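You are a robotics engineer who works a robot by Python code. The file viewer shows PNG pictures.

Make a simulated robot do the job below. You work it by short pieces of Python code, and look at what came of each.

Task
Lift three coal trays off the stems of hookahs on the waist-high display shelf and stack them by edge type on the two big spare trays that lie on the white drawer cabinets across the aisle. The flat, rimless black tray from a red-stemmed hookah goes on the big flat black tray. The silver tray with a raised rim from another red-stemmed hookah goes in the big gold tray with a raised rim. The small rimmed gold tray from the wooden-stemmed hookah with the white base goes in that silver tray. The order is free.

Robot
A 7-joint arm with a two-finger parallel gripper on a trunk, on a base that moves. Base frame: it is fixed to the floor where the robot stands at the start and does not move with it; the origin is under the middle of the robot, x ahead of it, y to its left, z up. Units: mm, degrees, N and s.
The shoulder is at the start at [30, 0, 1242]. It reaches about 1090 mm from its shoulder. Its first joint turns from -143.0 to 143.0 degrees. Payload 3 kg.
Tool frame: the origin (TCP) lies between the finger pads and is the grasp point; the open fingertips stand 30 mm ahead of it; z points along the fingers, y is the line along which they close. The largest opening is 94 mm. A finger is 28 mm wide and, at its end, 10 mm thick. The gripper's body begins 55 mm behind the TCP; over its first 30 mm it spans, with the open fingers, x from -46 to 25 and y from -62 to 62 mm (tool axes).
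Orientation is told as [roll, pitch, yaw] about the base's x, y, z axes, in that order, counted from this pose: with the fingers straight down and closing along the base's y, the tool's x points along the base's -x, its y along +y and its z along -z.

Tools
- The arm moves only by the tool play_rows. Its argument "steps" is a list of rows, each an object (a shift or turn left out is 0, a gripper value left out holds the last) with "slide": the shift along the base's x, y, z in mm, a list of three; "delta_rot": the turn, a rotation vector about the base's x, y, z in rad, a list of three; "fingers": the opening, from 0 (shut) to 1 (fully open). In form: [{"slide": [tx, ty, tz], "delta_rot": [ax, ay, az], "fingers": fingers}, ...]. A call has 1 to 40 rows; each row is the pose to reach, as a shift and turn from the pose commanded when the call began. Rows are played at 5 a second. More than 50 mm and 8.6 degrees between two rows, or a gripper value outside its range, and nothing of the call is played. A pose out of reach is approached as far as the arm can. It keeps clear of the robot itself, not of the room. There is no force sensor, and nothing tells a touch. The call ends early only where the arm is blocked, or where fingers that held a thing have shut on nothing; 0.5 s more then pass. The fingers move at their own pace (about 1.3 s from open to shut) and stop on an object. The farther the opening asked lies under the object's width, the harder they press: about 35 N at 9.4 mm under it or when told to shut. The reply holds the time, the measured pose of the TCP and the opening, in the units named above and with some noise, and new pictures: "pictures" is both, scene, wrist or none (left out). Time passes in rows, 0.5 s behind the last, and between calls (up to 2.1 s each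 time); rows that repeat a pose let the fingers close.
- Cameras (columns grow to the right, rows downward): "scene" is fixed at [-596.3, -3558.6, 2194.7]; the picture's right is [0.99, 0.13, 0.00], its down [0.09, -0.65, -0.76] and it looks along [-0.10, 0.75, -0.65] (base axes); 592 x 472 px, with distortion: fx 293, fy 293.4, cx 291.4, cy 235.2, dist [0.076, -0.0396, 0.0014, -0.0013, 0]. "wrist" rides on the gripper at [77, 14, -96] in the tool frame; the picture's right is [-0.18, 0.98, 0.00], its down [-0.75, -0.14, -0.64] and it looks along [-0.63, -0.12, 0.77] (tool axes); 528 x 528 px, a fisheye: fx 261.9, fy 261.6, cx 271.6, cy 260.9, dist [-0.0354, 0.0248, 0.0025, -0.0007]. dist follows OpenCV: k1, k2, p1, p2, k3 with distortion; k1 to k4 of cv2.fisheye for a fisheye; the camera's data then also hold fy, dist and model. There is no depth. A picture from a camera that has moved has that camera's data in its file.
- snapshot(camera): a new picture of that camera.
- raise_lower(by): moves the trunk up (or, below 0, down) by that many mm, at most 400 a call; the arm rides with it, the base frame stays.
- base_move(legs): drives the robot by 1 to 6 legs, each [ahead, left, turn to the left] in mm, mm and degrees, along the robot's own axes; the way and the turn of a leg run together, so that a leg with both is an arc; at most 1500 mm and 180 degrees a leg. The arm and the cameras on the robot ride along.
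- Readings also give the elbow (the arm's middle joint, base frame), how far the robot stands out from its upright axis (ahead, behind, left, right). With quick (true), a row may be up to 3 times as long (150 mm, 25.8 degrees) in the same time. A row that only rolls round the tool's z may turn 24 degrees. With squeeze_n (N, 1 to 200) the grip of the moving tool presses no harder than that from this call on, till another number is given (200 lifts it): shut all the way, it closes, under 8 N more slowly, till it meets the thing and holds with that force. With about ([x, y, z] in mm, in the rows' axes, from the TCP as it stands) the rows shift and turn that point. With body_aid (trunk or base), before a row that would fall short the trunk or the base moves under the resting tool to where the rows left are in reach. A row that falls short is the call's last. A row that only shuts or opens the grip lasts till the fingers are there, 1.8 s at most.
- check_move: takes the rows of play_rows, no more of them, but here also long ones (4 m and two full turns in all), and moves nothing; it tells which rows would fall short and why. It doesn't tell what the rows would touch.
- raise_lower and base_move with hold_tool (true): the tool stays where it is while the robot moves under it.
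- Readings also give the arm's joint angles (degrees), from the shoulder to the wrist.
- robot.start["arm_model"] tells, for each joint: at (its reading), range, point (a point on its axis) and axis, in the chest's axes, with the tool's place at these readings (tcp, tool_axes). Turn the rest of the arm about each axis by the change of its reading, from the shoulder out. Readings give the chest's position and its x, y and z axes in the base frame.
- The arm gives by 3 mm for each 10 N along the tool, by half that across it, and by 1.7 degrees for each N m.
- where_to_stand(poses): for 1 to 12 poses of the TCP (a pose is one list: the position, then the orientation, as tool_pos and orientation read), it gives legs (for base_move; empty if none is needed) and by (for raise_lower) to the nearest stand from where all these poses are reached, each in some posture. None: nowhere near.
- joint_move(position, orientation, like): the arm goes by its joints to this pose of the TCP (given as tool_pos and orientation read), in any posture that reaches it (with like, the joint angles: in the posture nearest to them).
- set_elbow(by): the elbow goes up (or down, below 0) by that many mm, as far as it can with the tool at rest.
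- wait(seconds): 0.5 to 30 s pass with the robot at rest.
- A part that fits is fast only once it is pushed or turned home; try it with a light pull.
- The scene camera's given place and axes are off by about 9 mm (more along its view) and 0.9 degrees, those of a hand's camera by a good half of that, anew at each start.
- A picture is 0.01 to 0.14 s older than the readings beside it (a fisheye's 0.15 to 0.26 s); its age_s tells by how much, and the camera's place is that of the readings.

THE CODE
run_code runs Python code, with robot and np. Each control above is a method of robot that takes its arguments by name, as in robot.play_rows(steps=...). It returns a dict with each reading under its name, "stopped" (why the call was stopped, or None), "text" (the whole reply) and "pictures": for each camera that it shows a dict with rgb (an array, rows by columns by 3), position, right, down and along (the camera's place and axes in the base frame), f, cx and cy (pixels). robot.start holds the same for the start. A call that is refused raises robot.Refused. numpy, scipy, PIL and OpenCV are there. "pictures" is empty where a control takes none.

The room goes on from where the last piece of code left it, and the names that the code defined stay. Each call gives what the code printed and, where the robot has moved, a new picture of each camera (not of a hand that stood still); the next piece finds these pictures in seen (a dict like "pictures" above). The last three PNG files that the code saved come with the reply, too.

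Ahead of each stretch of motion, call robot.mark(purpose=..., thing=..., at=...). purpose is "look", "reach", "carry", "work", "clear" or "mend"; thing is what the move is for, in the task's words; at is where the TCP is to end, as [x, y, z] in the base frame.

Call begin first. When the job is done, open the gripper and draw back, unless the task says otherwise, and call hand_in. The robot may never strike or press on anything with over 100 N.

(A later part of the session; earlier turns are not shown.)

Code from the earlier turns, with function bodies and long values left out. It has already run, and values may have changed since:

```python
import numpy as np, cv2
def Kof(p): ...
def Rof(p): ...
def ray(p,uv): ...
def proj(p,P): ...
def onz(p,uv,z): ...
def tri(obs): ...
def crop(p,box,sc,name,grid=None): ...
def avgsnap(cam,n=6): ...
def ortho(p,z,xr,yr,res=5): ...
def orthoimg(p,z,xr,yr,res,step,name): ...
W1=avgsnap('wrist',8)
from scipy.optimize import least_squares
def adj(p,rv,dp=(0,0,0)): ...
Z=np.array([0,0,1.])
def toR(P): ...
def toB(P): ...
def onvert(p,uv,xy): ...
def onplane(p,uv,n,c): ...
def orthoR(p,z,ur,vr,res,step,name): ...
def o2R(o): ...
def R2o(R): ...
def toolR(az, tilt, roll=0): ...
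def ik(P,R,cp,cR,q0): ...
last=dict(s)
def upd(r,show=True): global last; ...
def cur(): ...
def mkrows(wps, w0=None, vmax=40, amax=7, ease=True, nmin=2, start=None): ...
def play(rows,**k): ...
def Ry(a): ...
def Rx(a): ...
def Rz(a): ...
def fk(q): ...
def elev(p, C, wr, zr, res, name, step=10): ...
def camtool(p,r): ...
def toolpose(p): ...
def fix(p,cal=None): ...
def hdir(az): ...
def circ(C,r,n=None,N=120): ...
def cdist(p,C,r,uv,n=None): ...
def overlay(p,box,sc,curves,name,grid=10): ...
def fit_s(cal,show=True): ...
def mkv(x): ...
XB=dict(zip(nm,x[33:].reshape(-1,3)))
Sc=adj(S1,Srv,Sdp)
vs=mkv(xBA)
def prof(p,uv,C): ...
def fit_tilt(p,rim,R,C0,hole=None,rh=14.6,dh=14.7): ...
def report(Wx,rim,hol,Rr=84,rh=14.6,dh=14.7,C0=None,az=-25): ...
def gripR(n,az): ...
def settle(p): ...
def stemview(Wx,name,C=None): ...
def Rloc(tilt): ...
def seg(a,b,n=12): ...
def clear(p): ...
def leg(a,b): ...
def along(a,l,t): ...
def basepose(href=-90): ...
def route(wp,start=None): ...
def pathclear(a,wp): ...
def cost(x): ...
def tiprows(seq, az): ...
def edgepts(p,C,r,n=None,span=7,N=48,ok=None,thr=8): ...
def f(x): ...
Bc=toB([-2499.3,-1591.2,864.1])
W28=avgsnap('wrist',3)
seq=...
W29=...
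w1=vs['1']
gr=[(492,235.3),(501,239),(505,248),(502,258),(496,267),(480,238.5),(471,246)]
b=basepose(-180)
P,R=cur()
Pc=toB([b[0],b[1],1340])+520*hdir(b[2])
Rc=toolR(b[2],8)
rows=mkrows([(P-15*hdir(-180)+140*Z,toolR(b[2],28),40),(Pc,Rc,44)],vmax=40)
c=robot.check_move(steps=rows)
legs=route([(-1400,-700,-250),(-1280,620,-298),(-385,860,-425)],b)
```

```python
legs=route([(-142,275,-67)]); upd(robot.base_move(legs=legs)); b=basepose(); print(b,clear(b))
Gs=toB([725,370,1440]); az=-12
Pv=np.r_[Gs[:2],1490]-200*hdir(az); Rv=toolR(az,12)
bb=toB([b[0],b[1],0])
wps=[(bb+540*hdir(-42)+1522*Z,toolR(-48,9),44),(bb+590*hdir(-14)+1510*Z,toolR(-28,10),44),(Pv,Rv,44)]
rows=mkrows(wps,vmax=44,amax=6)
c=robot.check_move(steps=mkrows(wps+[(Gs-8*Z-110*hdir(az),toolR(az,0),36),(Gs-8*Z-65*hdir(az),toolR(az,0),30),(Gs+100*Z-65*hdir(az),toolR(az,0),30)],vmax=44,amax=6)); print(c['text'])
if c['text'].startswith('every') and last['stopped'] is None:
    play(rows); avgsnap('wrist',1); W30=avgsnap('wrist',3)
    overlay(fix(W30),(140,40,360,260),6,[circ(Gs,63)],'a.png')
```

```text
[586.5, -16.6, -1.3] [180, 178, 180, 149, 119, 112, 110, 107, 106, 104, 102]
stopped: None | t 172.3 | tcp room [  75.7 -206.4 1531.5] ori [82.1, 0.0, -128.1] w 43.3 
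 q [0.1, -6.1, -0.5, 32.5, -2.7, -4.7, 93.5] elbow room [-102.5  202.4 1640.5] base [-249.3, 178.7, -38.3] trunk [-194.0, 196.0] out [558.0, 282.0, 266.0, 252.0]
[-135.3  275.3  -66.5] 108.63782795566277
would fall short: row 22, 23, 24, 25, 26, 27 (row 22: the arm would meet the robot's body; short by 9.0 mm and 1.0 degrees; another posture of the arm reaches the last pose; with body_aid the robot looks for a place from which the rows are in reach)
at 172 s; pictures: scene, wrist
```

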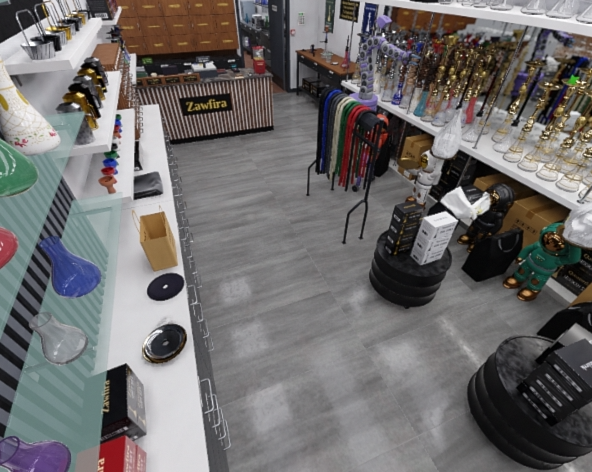

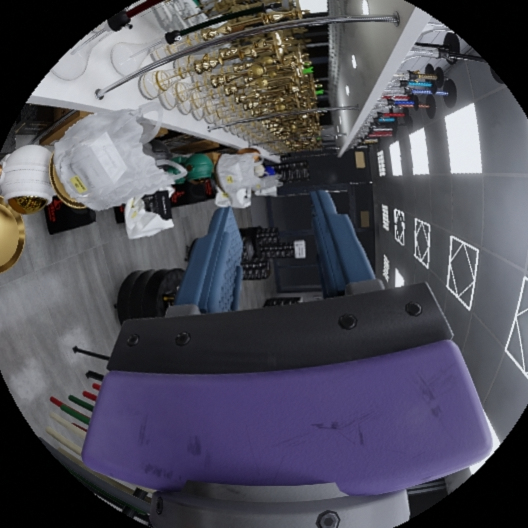

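```python
print(len(rows))
tail=lambda az:[(Gs-8*Z-110*hdir(az),toolR(az,0),36),(Gs-8*Z-65*hdir(az),toolR(az,0),30),(Gs+100*Z-65*hdir(az),toolR(az,0),30),(Gs+100*Z-260*hdir(az),toolR(az,0),30)]
cp=np.array(last['chest position']); cR=np.array(last['chest axes']).T
for P_,R_,_ in [(Pv,Rv,0)]+tail(az):
    for q0 in ([-80,5,0,25,-60,-10,150],[-80,5,0,25,60,10,30],[-80,5,0,25,60,-10,30],[-80,5,0,25,-60,10,150]):
        q,e,pts=ik(P_,R_,cp,cR,np.array(q0,float)); print(q,round(e,1),toR(pts[9]))
    print()
var={}
for nme,(a1,a2,t1,t2,z1,z2) in {'radial':(-42,-14,9,10,1522,1510),'lag':(-60,-40,9,10,1522,1510),'flat':(-48,-28,0,0,1500,1480),'flatlag':(-60,-40,0,0,1490,1470),'steep':(-48,-28,25,25,1530,1520)}.items():
    w=[(bb+540*hdir(-42)+z1*Z,toolR(a1,t1),44),(bb+590*hdir(-14)+z2*Z,toolR(a2,t2),44),(Pv,Rv,44)]; var[nme]=w
    print(nme,robot.check_move(steps=mkrows(w+tail(az),vmax=44,amax=6.5))['text'])
```

```text
21
[-70.2   5.4 -20.7  19.8 -38.    7.7 172. ] 0.0 [  83.3  427.6 1572.5]
[-93.8   6.5  -1.4  21.7  91.5 -12.9  11.4] 0.0 [ 103.3  376.5 1602.5]
[-94.2   6.5  -1.   21.7  90.8 -13.   11.5] 0.0 [ 103.8  375.3 1602.6]
[-70.2   5.4 -20.7  19.8 -38.    7.7 172. ] 0.0 [  83.3  427.6 1572.5]

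[-89.2  11.5  -0.2  21.1  55.6 -14.7  44.1] 0.0 [ 192.3  379.7 1530. ]
[-88.4  11.5  -1.   21.1  56.5 -14.6  44.5] 0.0 [ 191.7  381.6 1529.8]
[-88.7  11.5  -0.7  21.1  56.1 -14.6  44.4] 0.0 [ 191.9  380.9 1529.9]
[-33.9   8.  -36.    9.6 -21.3   9.2 172. ] 33.9 [ 172.7  393.6 1479. ]

[-87.   13.8   0.2  17.9  58.  -13.   38.4] 0.0 [ 226.9  374.3 1510.6]
[-85.9  13.8  -0.6  17.9  59.1 -12.9  38.7] 0.0 [ 226.6  375.5 1510.5]
[-86.1  13.8  -0.5  17.9  58.9 -12.9  38.6] 0.0 [ 226.6  375.3 1510.6]
[-28.1  17.1 -36.    2.1 -47.1  15.2 172. ] 13.4 [ 238.8  336.5 1427. ]

[-54.8  13.3 -20.3   9.3 -53.2  10.7 172. ] 0.1 [ 214.1  371.3 1525.4]
[-86.1  13.4  -0.4  13.2  85.8 -10.8   5.6] 0.0 [ 214.2  369.8 1550.4]
[-86.2  13.4  -0.3  13.2  85.7 -10.8   5.6] 0.0 [ 214.2  369.7 1550.4]
[-54.8  13.3 -20.3   9.3 -53.2  10.7 172. ] 0.1 [ 214.1  371.3 1525.4]

[-64.    0.  -33.3  21.2 -15.6   4.9 172. ] 0.0 [  15.1  470.4 1533.1]
[-99.4   3.7  -2.5  25.2  74.3 -16.   29.7] 0.0 [  47.6  379.8 1615. ]
[-99.9   3.6  -1.9  25.2  73.6 -16.3  29.5] 0.0 [  48.7  377.7 1615.2]
[-64.    0.  -33.3  21.2 -15.6   4.9 172. ] 0.0 [  15.1  470.4 1533.1]

radial would fall short: row 22, 23, 24, 25, 26, 27 (row 22: the arm would meet the robot's body; short by 42.0 mm and 4.0 degrees; another posture of the arm reaches the last pose; with body_aid the robot looks for a place from which the rows are in reach)
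lag would fall short: row 22, 23, 24, 25, 26, 27 (row 22: the arm would meet the robot's body; short by 40.0 mm and 4.0 degrees; another posture of the arm reaches the last pose; with body_aid the robot looks for a place from which the rows are in reach)
flat would fall short: row 22, 23, 24, 25, 26, 27 (row 22: the arm would meet the robot's body; short by 42.0 mm and 4.0 degrees; another posture of the arm reaches the last pose; with body_aid the robot looks for a place from which the rows are in reach)
flatlag would fall short: row 22, 23, 24, 25, 26, 27 (row 22: the arm would meet the robot's body; short by 41.0 mm and 4.0 degrees; another posture of the arm reaches the last pose; with body_aid the robot looks for a place from which the rows are in reach)
steep would fall short: row 21, 22, 23, 24, 25, 26, 27, 28, 29, 30, 31 (row 21: joint 1, 3, 7 at its end (1 is at the shoulder); short by 40.0 mm and 5.0 degrees; another posture of the arm reaches the last pose; with body_aid the robot looks for a place from which the rows are in reach)
at 172 s; pictures: scene, wrist
```

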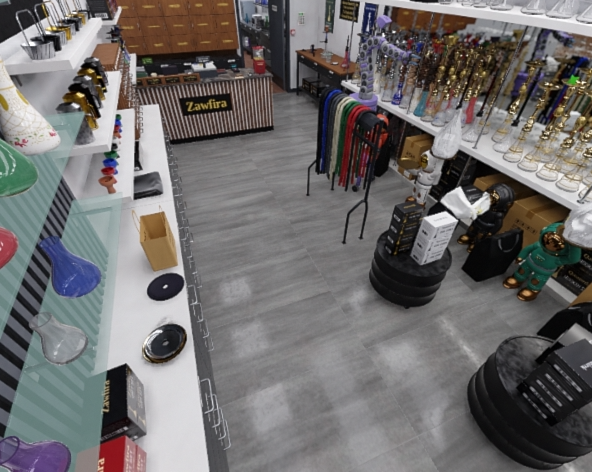

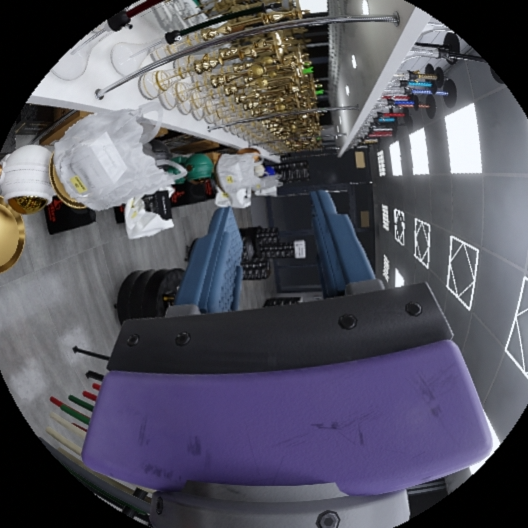

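```python
Pv=np.r_[Gs[:2],1490]-255*hdir(az); Rv=toolR(az,10)
qa=np.array(last['joint angles']); qb,e,pts=ik(Pv,Rv,cp,cR,np.array([-85,5,-3,25,80,-12,20.])); print(qb,e,toR(Pv))
pole=XB['pole'][:2]
for t in np.linspace(0,1,11):
    P_,R_,pts=fk(qa+(qb-qa)*t); P_=cR@P_+cp; R_=cR@R_
    H=np.array([[x,y,30] for x in(-14,14) for y in (-32,32)]+[[x,y,-55] for x in(-46,25) for y in (-45,45)]+[[100,14,-96]])@R_.T+P_
    print(toR(P_),round(np.linalg.norm(H[:,:2]-pole,axis=1).min()),toR(H)[:,0].max().round())
```

```text
[-98.4   4.1  -2.4  24.8  86.1 -14.3  21.4] 0.000963756244874345 [ 475.6  423.  1490. ]
[  72.3 -207.2 1533.4] 607 126.0
[ 148.3 -189.1 1547. ] 546 185.0
[ 220.6 -158.8 1558. ] 481 250.0
[ 287.6 -117.  1565.8] 413 319.0
[ 347.8  -64.5 1569.5] 343 381.0
[ 399.7   -1.8 1568.7] 273 434.0
[ 441.7   70.  1563. ] 209 476.0
[ 472.1  150.  1552.3] 166 506.0
[ 489.1  236.9 1536.4] 97 523.0
[ 490.8  328.7 1515.5] 74 526.0
[ 475.6  423.  1490. ] 133 513.0
at 172 s; pictures: none, as the robot has not moved
```

```python
upd(robot.joint_move(position=Pv.tolist(),orientation=R2o(Rv).tolist(),like=qb.tolist()))
avgsnap('wrist',1); W30=avgsnap('wrist',3)
overlay(fix(W30),(140,20,360,260),6,[circ(Gs,63)],'a.png')
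print(robot.check_move(steps=mkrows(tail(az),vmax=20,amax=5))['text'])
```

```text
Traceback (most recent call last):
  File "code62", line 2, in <module>
    upd(robot.joint_move(position=Pv.tolist(),orientation=R2o(Rv).tolist(),like=qb.tolist()))
        ~~~~~~~~~~~~~~~~^^^^^^^^^^^^^^^^^^^^^^^^^^^^^^^^^^^^^^^^^^^^^^^^^^^^^^^^^^^^^^^^^^^^
Refused: it found no way there; nothing moved
at 172 s; pictures: scene, wrist
```

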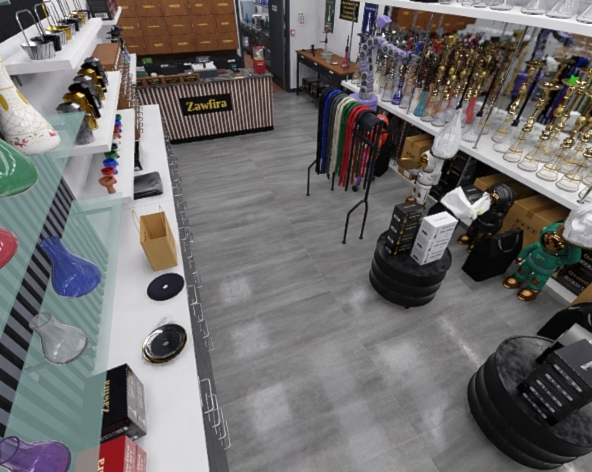

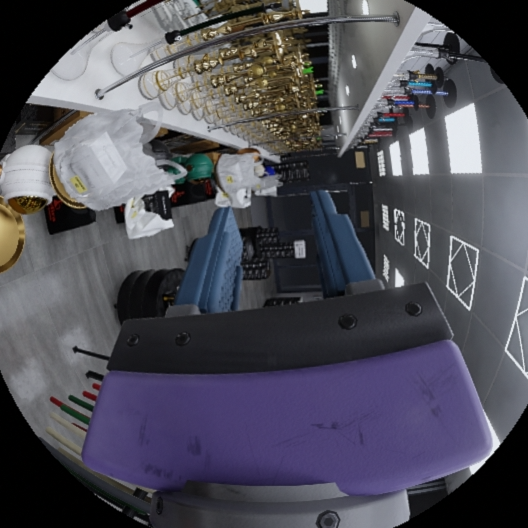

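```python
Pi=bb+575*hdir(-17)+1510*Z; Ri=toolR(-41,9)
qi,e,pts=ik(Pi,Ri,cp,cR,np.array([-60,2,-5,27,85,-13,25.])); print(qi,e,toR(Pi))
try:
    upd(robot.joint_move(position=Pi.tolist(),orientation=R2o(Ri).tolist(),like=qi.tolist()))
    Pv=np.r_[Gs[:2],1490]-225*hdir(az); Rv=toolR(az,10)
    wps=[(bb+600*hdir(2)+1498*Z,toolR(-23,10),44),(Pv,Rv,44)]
    c=robot.check_move(steps=mkrows(wps+tail(az),vmax=30,amax=6)); print(c['text'])
    if c['text'].startswith('every'):
        play(mkrows(wps,vmax=40,amax=6))
        avgsnap('wrist',1); W30=avgsnap('wrist',3)
        overlay(fix(W30),(140,20,360,260),6,[circ(Gs,63)],'a.png')
except robot.Refused as ex: print('refused',ex)
```

```text
[-70.4   0.   -2.9  28.3  84.4 -14.4  24.3] 0.001327797664771676 [ 414.6  107.2 1510. ]
stopped: None | t 176.9 | tcp room [ 415.4  107.5 1510.4] ori [80.9, -0.1, -103.0] w 43.3 
 q [-71.4, -0.3, -1.6, 28.4, 83.1, -15.0, 23.2] elbow room [  26.1  270.9 1631.8] base [-249.7, 178.9, -38.3] trunk [-194.0, 196.0] out [410.0, 283.0, 487.0, 252.0]
would fall short: row 16, 17, 18, 19, 20, 21, 22, 23 (row 16: the arm would meet the robot's body; short by 29.0 mm and 2.0 degrees; another posture of the arm reaches the last pose; with body_aid the robot looks for a place from which the rows are in reach)
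at 177 s; pictures: scene, wrist
```

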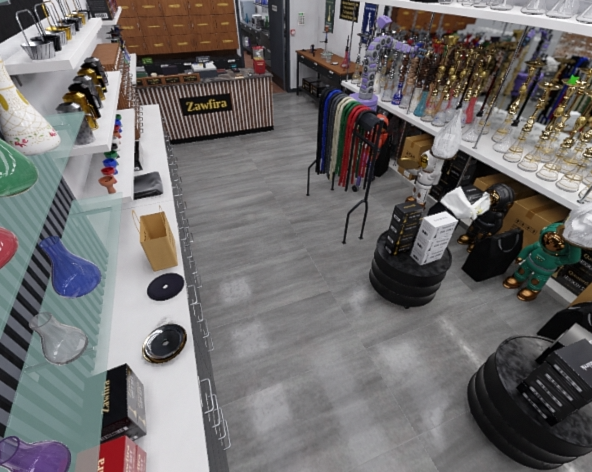

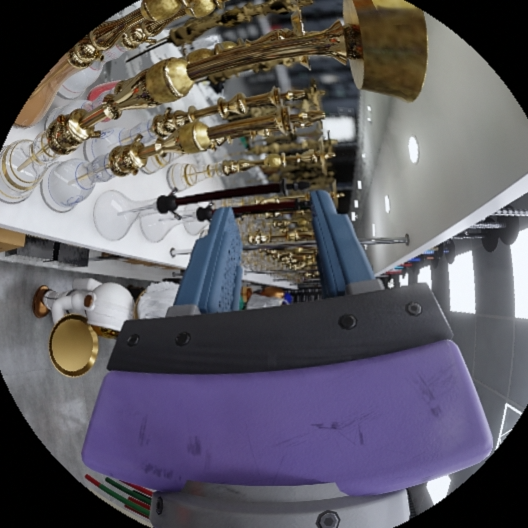

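```python
m=toR(onz(Sc,[(295,260)],925))[0]; c0=toR(onz(Sc,[(282,250)],925))[0]; print(m,c0, Rz(np.radians(181.9))[:2,:2]@(m[:2]-[-1787.6,-1575.7]))
b=basepose(); res=[]
for u_ in range(-240,-100,10):
    for v_ in range(400,680,20):
        for h in range(-66,-10,4):
            d=np.hypot(661-u_,384-v_); rel=np.degrees(np.arctan2(425-v_,470-u_))-h
            if d<885 and rel<48 and clear(np.array([u_,v_,h]))>95: res.append((u_,v_,h,round(d),round(rel),round(pathclear(b,[(u_,v_,h)]).min()),round(clear(np.array([u_,v_,h])))))
for r_ in sorted(res,key=lambda r:-r[5])[:25]: print(r_)
```

```text
[-1764.  -1727.3   925. ] [-1807.8 -1619.1   925. ] [-28.6 150.8]
(-220, 460, -50, 884, 47, 67, 126)
(-210, 500, -54, 879, 48, 65, 132)
(-190, 600, -62, 878, 47, 65, 103)
(-220, 420, -46, 882, 46, 64, 114)
(-210, 520, -54, 882, 46, 63, 143)
(-200, 560, -58, 879, 47, 63, 125)
(-200, 580, -58, 883, 45, 62, 114)
(-220, 440, -46, 883, 45, 61, 124)
(-210, 540, -54, 885, 44, 61, 137)
(-210, 460, -50, 874, 47, 60, 117)
(-200, 500, -54, 869, 48, 59, 124)
(-220, 400, -42, 881, 44, 58, 101)
(-220, 460, -46, 884, 43, 58, 136)
(-210, 480, -50, 876, 45, 58, 129)
(-190, 560, -58, 869, 46, 58, 116)
(-210, 420, -46, 872, 46, 57, 105)
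(-200, 520, -54, 872, 46, 57, 135)
(-190, 580, -58, 873, 45, 57, 106)
(-210, 500, -50, 879, 44, 56, 140)
(-220, 420, -42, 882, 42, 55, 116)
(-200, 540, -54, 875, 44, 55, 129)
(-190, 600, -58, 878, 43, 55, 95)
(-210, 440, -46, 873, 45, 54, 116)
(-210, 520, -50, 882, 42, 54, 140)
(-200, 460, -50, 864, 47, 54, 109)
at 177 s; pictures: none, as the robot has not moved
```

```python
def equiv(wps,bn):
    M=Rz(np.radians(b[2]-bn[2])); return [(toB([b[0],b[1],0])+M@(P_-toB([bn[0],bn[1],0])),M@R_,w) for P_,R_,w in wps]
for path in [[(-210,490,-60)],[(-205,440,-65),(-195,520,-50)],[(-195,410,-64),(-200,500,-46)]]:
    route(path); bn=path[-1]
    M=Rz(np.radians(bn[2]-b[2])); print(' hand goes to',toR(toB([bn[0],bn[1],0])+M@(cur()[0]-toB([b[0],b[1],0]))))
    for az_ in (-14,):
        w=[(np.r_[Gs[:2],1490]-215*hdir(az_),toolR(az_,10),44)]+tail(az_)
        print(' ',az_,robot.check_move(steps=mkrows(equiv(w,bn),vmax=24,amax=6))['text'])
```

```text
[-225.0, 30.0, 6.5] [108, 111, 109, 103, 98, 92, 86, 83, 89, 101, 117]
 hand goes to [ 356.4  385.2 1510.4]
  -14 every row is in reach
[-178.4, 4.1, 1.5] [108, 108, 109, 109, 110, 110, 111, 112, 111, 110, 112]
[-62.3, 51.6, 15.0] [112, 104, 99, 97, 99, 104, 110, 117, 123, 131, 128]
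 hand goes to [ 381.   515.2 1510.4]
  -14 every row is in reach
[-146.9, 2.2, 2.5] [108, 108, 108, 109, 109, 109, 110, 110, 110, 108, 107]
[-76.9, 47.7, 18.0] [107, 95, 86, 83, 85, 92, 100, 110, 119, 130, 131]
 hand goes to [ 374.9  535.4 1510.4]
  -14 every row is in reach
at 177 s; pictures: scene, wrist
```

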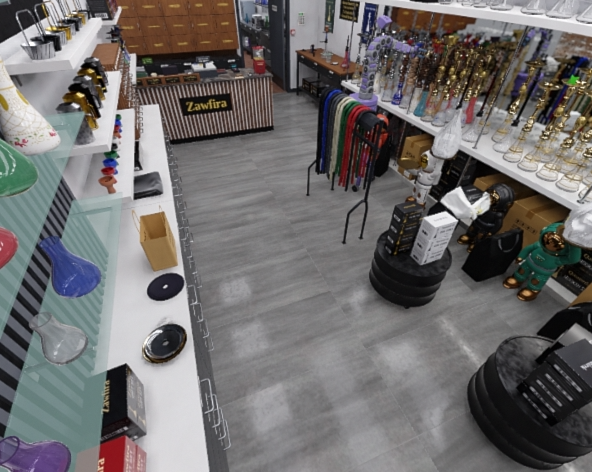

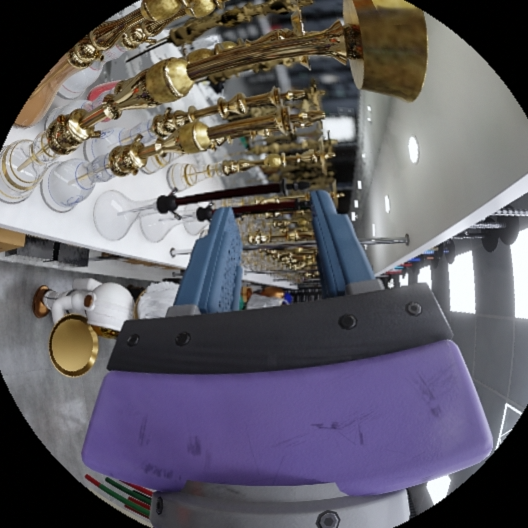

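```python
legs=route([(-210,500,-60)]); upd(robot.base_move(legs=legs)); b=basepose(); print(b)
avgsnap('wrist',1); W30a=avgsnap('wrist',3); settle(W30a)
az=-14; Pv=np.r_[Gs[:2],1490]-205*hdir(az); Rv=toolR(az,10)
c=robot.check_move(steps=mkrows([(Pv,Rv,44)]+tail(az),vmax=24,amax=6)); print(c['text'])
if c['text'].startswith('every') and last['stopped'] is None:
    play(mkrows([(Pv,Rv,44)],vmax=32,amax=6))
    avgsnap('wrist',1); W30=avgsnap('wrist',3)
    overlay(fix(W30),(140,20,360,260),6,[circ(Gs,63)],'a.png')
```

```text
[-234.0, 34.5, 6.5] [108, 111, 108, 102, 96, 90, 83, 82, 90, 104, 123]
stopped: None | t 178.9 | tcp room [ 351.6  393.6 1510.9] ori [81.0, -0.1, -96.7] w 43.3 
 q [-71.3, -0.3, -1.5, 28.4, 83.1, -15.0, 23.3] elbow room [ -52.5  514.  1633.8] base [-423.4, 338.2, -31.9] trunk [-193.0, 197.0] out [409.0, 296.0, 485.0, 243.0]
[-213.3  498.1  -60.1]
every row is in reach
stopped: None | t 181.6 | tcp room [ 528.   418.6 1491.2] ori [79.9, -0.2, -75.9] w 43.3 
 q [-60.3, 7.3, -0.8, 21.1, 69.9, -5.2, 24.9] elbow room [  80.   479.2 1597.6] base [-423.1, 338.1, -31.9] trunk [-193.0, 197.0] out [471.0, 295.0, 636.0, 243.0]
at 182 s; pictures: scene, wrist, a.png
```

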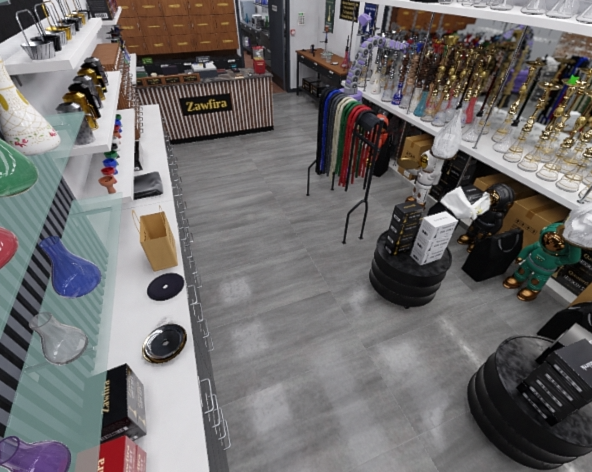

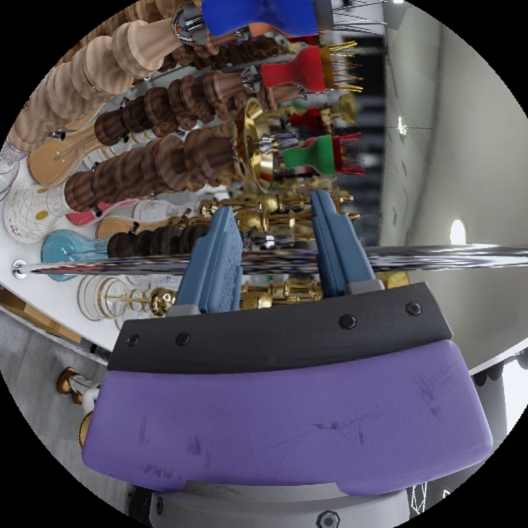

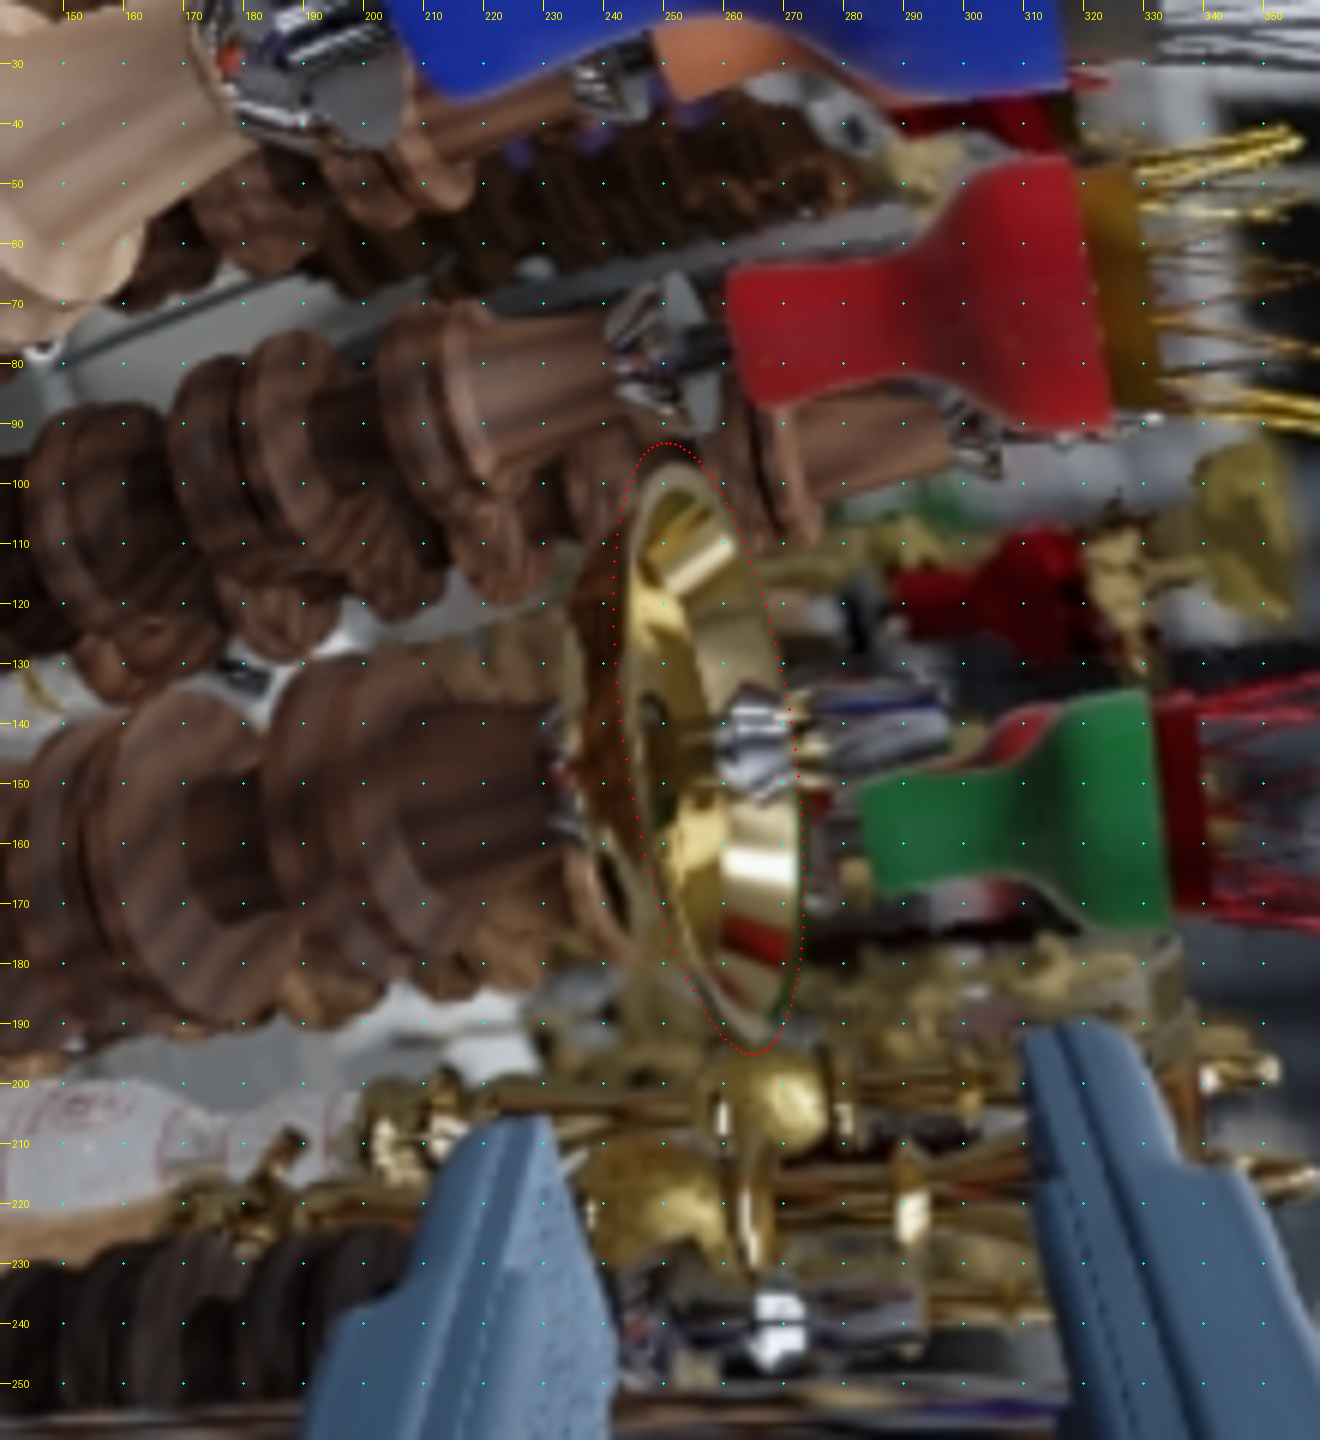

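```python
p=fix(W30)
g30=[(252,96.3),(246,102),(243.5,118),(244,138),(247.5,160),(253,177),(259,189),(265.5,194),(271,185),(273.3,168),(273,153),(268,128),(263,110),(258,100)]
g1=gr+[(457,274),(458.5,280),(465,284.5),(458.5,268)]
def f(x): return np.r_[cdist(p,x[:3],x[3],g30),cdist(w1,x[:3]+x[4:7],x[3],g1),x[4:7]/2.5]
o=least_squares(f,np.r_[Gs,60,0,0,0]); print(toR(o.x[:3]),o.x[3:],o.fun); Gs2=o.x[:3].copy(); RG=o.x[3]
print('pole',toR(onz(p,[(20,268)],810)),'base',toR(onz(p,[(27,215)],812)))
settle(W30); az=-15; Rg=toolR(az,0); Pp=Gs2-7*Z-(RG+52)*hdir(az)
P,R=cur(); Pm=P+(Pp-P)*np.array([.55,.55,.8])
rows=mkrows([(Pm,toolR(az,2),42),(Pp,Rg,38)],vmax=22,amax=5); c=robot.check_move(steps=rows); print(c['text'],toR(Pp))
if c['text'].startswith('every') and np.linalg.norm(Gs2-Gs)<15:
    robot.mark(purpose='reach',thing='small rimmed gold tray',at=(Gs2-7*Z-63*hdir(az)).tolist())
    play(rows); avgsnap('wrist',1); W31=avgsnap('wrist',3); print(toR(toolpose(W31)[0]))
    overlay(fix(W31),(190,70,370,270),7,[circ(Gs2,RG)],'a.png'); elev(fix(W31),Gs2,(-80,80),(1380,1505),0.125,'b.png')
```

```text
[ 724.5  369.1 1440.2] [59.9  1.  -0.8 -1.3] [ 0.4  0.  -0.2  0.   0.3 -0.   0.1  0.6 -0.3  0.1  0.4 -0.6  0.2  0.8 -0.4 -1.6  0.2  0.1 -0.3  1.   0.6 -0.4 -0.4  0.  -0.9  0.4 -0.3 -0.5]
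pole [[602.1 303.9 810. ]] base [[721.4 367.4 812. ]]
every row is in reach [ 616.5  398.  1433.2]
stopped: None | t 183.7 | tcp room [ 616.4  398.8 1433.6] ori [90.1, 0.1, -76.7] w 40.3 
 q [-69.2, 13.1, 8.4, 18.2, 27.0, -9.8, 52.9] elbow room [ 171.8  454.6 1513.3] base [-423.1, 338.2, -31.9] trunk [-193.0, 197.0] out [531.0, 295.0, 700.0, 243.0]
[ 616.4  399.1 1433.2]
at 184 s; pictures: scene, wrist, a.png, b.png
```

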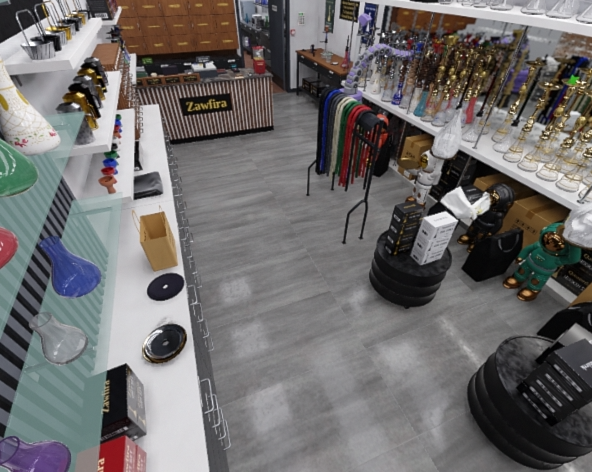

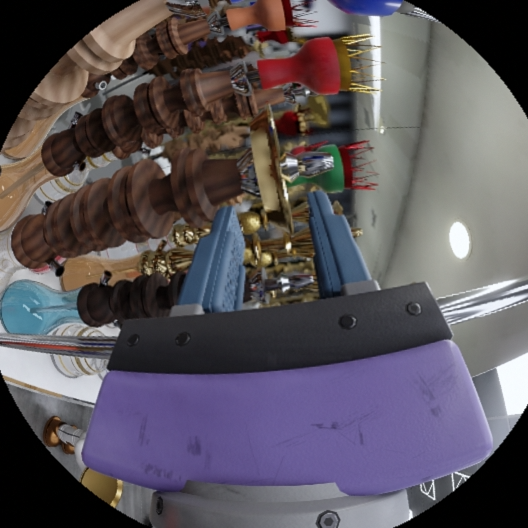

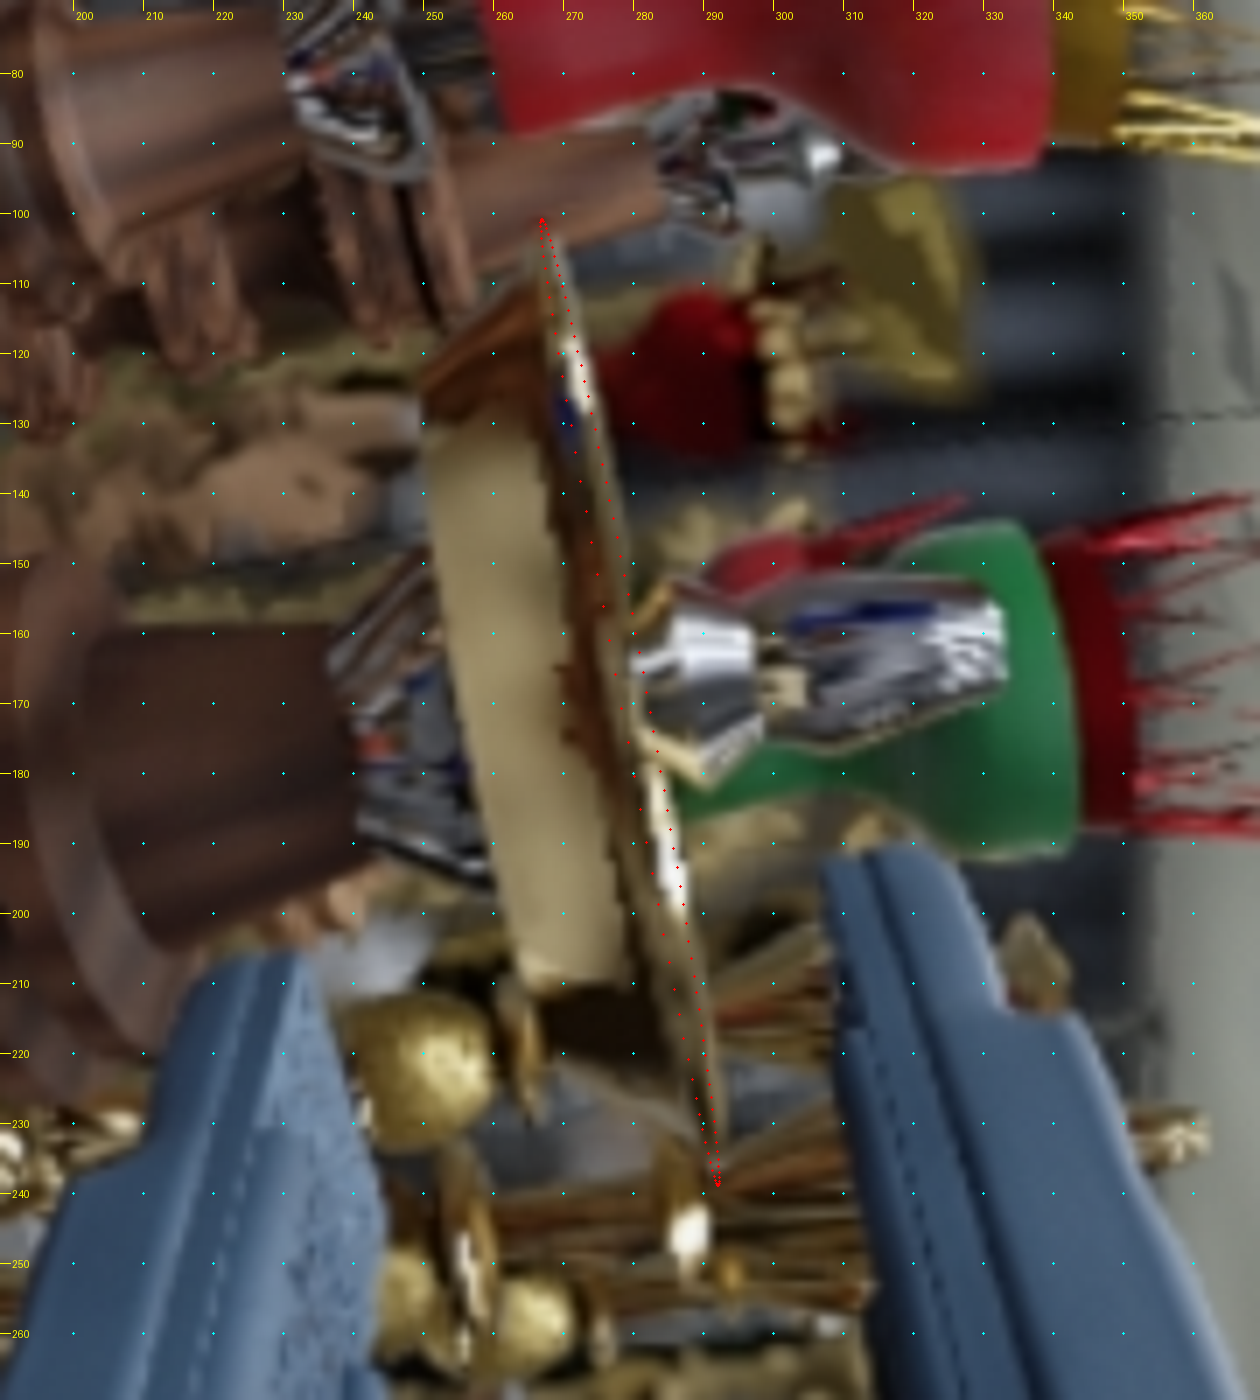

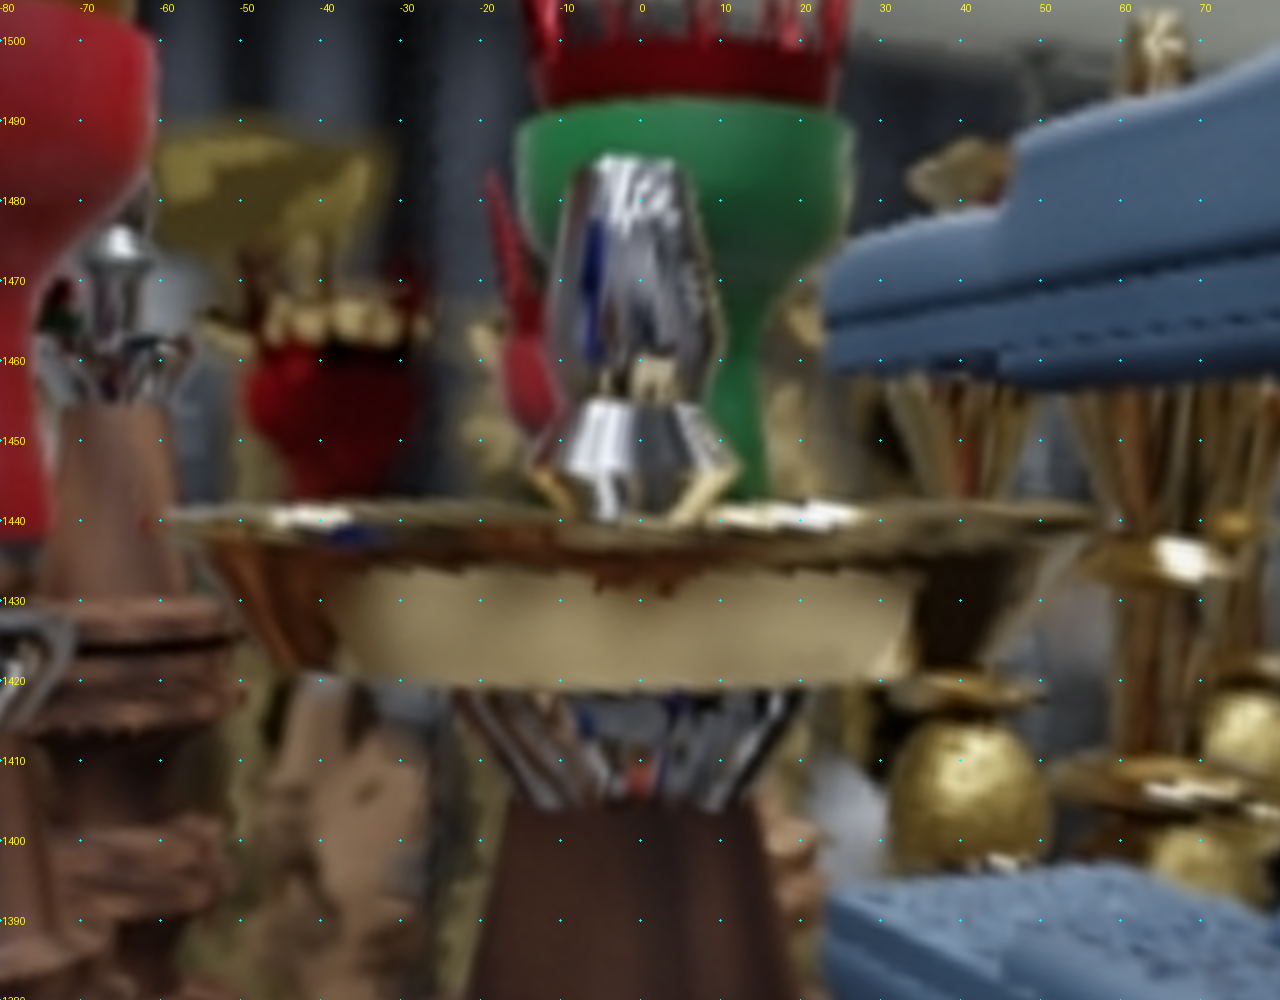

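```python
p31=fix(W31)
t31=[(267.5,101.5),(272,115),(276.5,133),(279.5,150),(286,188),(290,208),(292.8,225),(292,235),(270.5,128),(274.5,152),(279,178),(284,203)]
b31=[(250.5,122),(250,132),(252,152),(256,175),(260.5,198),(265,214),(269,220.5)]
def f(x): return np.r_[cdist(p31,x[:3],x[3],t31),cdist(p31,[x[0],x[1],x[4]],x[5],b31),cdist(fix(W30),x[:3]+x[6:9],x[3],g30),x[6:9]/.8,cdist(w1,x[:3]+x[9:12],x[3],g1)*.7,x[9:12]/3]
o=least_squares(f,np.r_[Gs2,59,1423,43,np.zeros(6)]); print(toR(o.x[:3]),o.x[3:],o.fun); GS=o.x.copy(); Cg=np.r_[GS[:2],0]
print([prof(p31,uv,Cg) for uv in [(250,147.5),(260,197),(236,158.5),(243,192),(285.5,151.5),(290.5,182.5),(332,160)]])
print(toR(tri([(fix(W30),(297,141.5)),(p31,(332,160.5))])[0]),toR(tri([(fix(W30),(264.5,143.3)),(p31,(288,167))])[0]))
settle(W31); Pg=Cg+((GS[2]+GS[4])/2+1)*Z-62.5*hdir(az)
print(robot.check_move(steps=mkrows([(Pg,Rg,30),(Pg+85*Z,Rg,30),(Pg+95*Z-230*hdir(az),Rg,30)],vmax=14))['text'],toR(Pg))
```

```text
[ 724.3  369.5 1440.4] [  60.  1424.2   44.6   -0.1   -0.1   -0.1    1.2   -1.1   -1.3] [-0.2  0.7  1.3  0.8  0.4  1.2  1.6 -0.4  0.5  0.8  1.1  0.7  0.2 -0.1 -0.  -0.1  0.5  0.5 -0.9  0.1 -0.1 -0.3  0.   0.3 -0.   0.   0.5 -0.4 -0.
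  0.3 -0.7  0.   0.6 -0.1 -0.2 -0.1 -0.4 -1.2  0.  -0.  -0.3  0.6  0.4 -0.3 -0.3 -0.  -0.6  0.4 -0.4 -0.4]
[(23.1, 1418.6), (20.8, 1418.9), (16.2, 1405.0), (13.8, 1405.2), (14.2, 1446.9), (12.9, 1446.5), (1.4, 1484.6)]
[ 723.6  369.3 1483.9] [ 720.1  372.8 1446.5]
every row is in reach [ 663.9  385.7 1433.3]
at 184 s; pictures: scene, wrist
```

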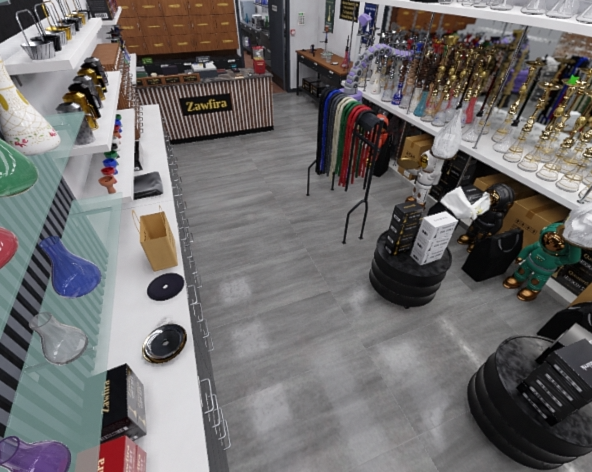

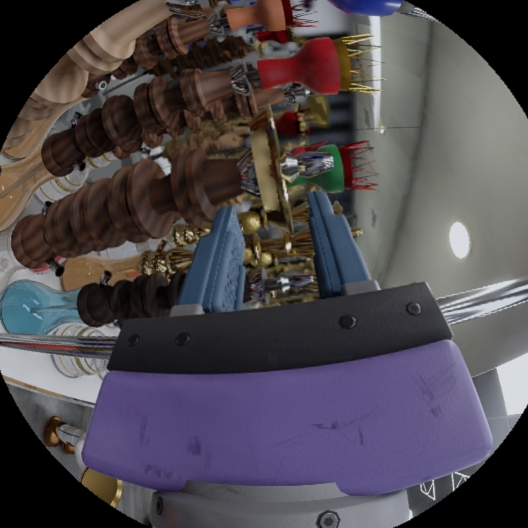

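```python
Pg=Pg+.4*Z+.5*hdir(az+90)
robot.mark(purpose='reach',thing='small rimmed gold tray',at=Pg.tolist())
rows=mkrows([(Pg,Rg,31)],vmax=13,amax=4)
e=dict(rows[-1]); rows+=[dict(e,fingers=.26),dict(e,fingers=0)]
play(rows,squeeze_n=12); print(toR(Pg))
avgsnap('wrist',1); W32=avgsnap('wrist',3); print(toR(toolpose(W32)[0]))
overlay(fix(W32),(190,70,380,300),6,[circ(GS[:3],GS[3]),circ(Cg+GS[4]*Z,GS[5]),circ(Cg+1484*Z,6,N=12),circ(Cg+1446.6*Z,13,N=24)],'a.png')
```

```text
stopped: None | t 186.9 | tcp room [ 663.3  386.7 1433.2] ori [90.0, 0.1, -76.6] w 15.7 
 q [-68.7, 16.5, 7.8, 13.3, 36.2, -6.5, 45.2] elbow room [ 210.   457.6 1482.9] base [-423.1, 338.2, -31.9] trunk [-193.0, 197.0] out [565.0, 295.0, 735.0, 243.0]
[ 664.   386.2 1433.7]
[ 663.9  386.6 1432.4]
at 187 s; pictures: scene, wrist, a.png
```

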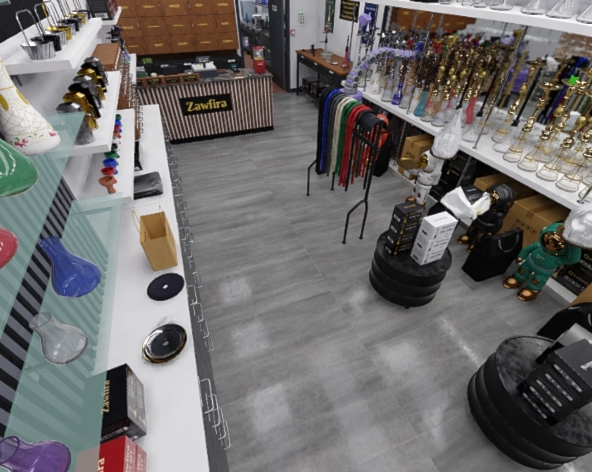

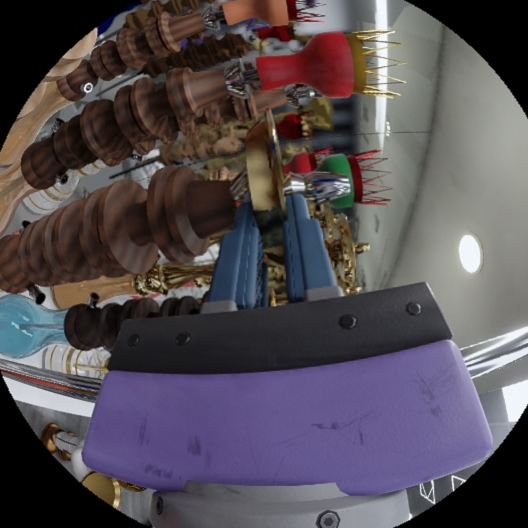

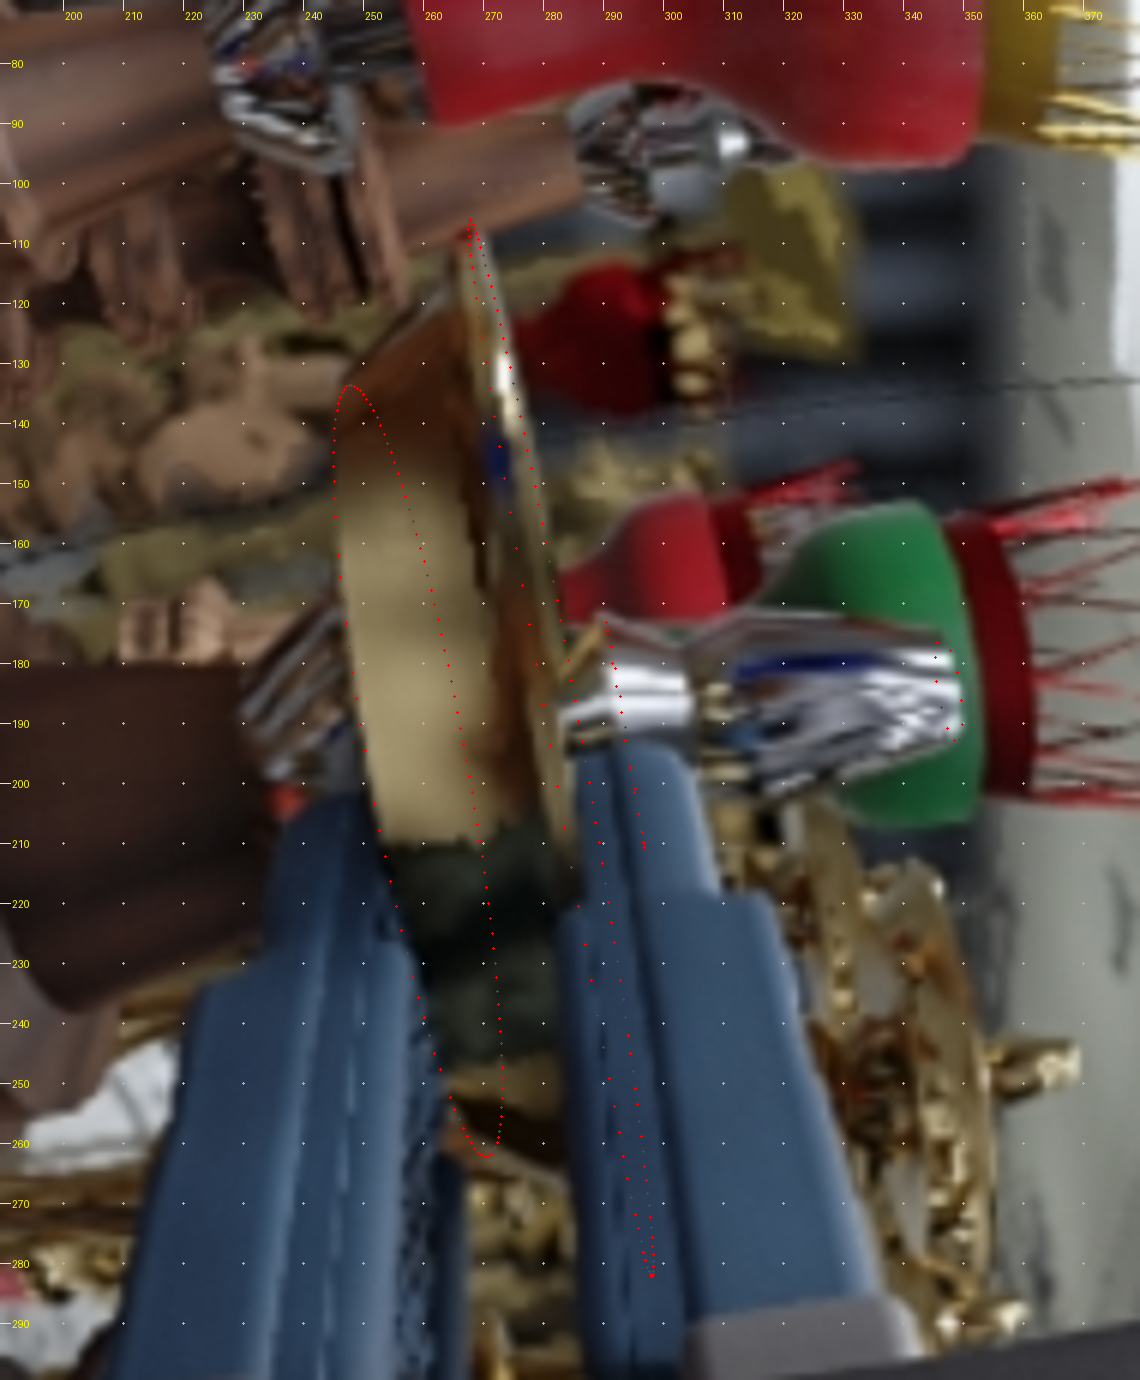

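```python
P,R=cur()
robot.mark(purpose='carry',thing='small rimmed gold tray',at=(P+85*Z).tolist())
play([{'slide':[0,0,z]} for z in (2,6,11,16,21,25,28)])
avgsnap('wrist',1); W33=avgsnap('wrist',3); print(toR(toolpose(W33)[0]))
overlay(fix(W33),(160,70,380,300),6,[circ(GS[:3]+28*Z,GS[3]),circ(Cg+(GS[4]+28)*Z,GS[5]),circ(Cg+1484*Z,6,N=12),circ(Cg+1424*Z,23,N=24)],'a.png')
```

```text
stopped: None | t 189.2 | tcp room [ 664.3  386.1 1462.1] ori [90.0, 0.0, -76.7] w 16.1 
 q [-68.4, 16.4, 7.3, 12.1, 48.9, -5.4, 32.6] elbow room [ 209.   458.6 1493.9] base [-423.1, 338.2, -31.9] trunk [-193.0, 197.0] out [565.0, 295.0, 734.0, 243.0]
[ 664.2  385.7 1461.4]
at 189 s; pictures: scene, wrist, a.png
```

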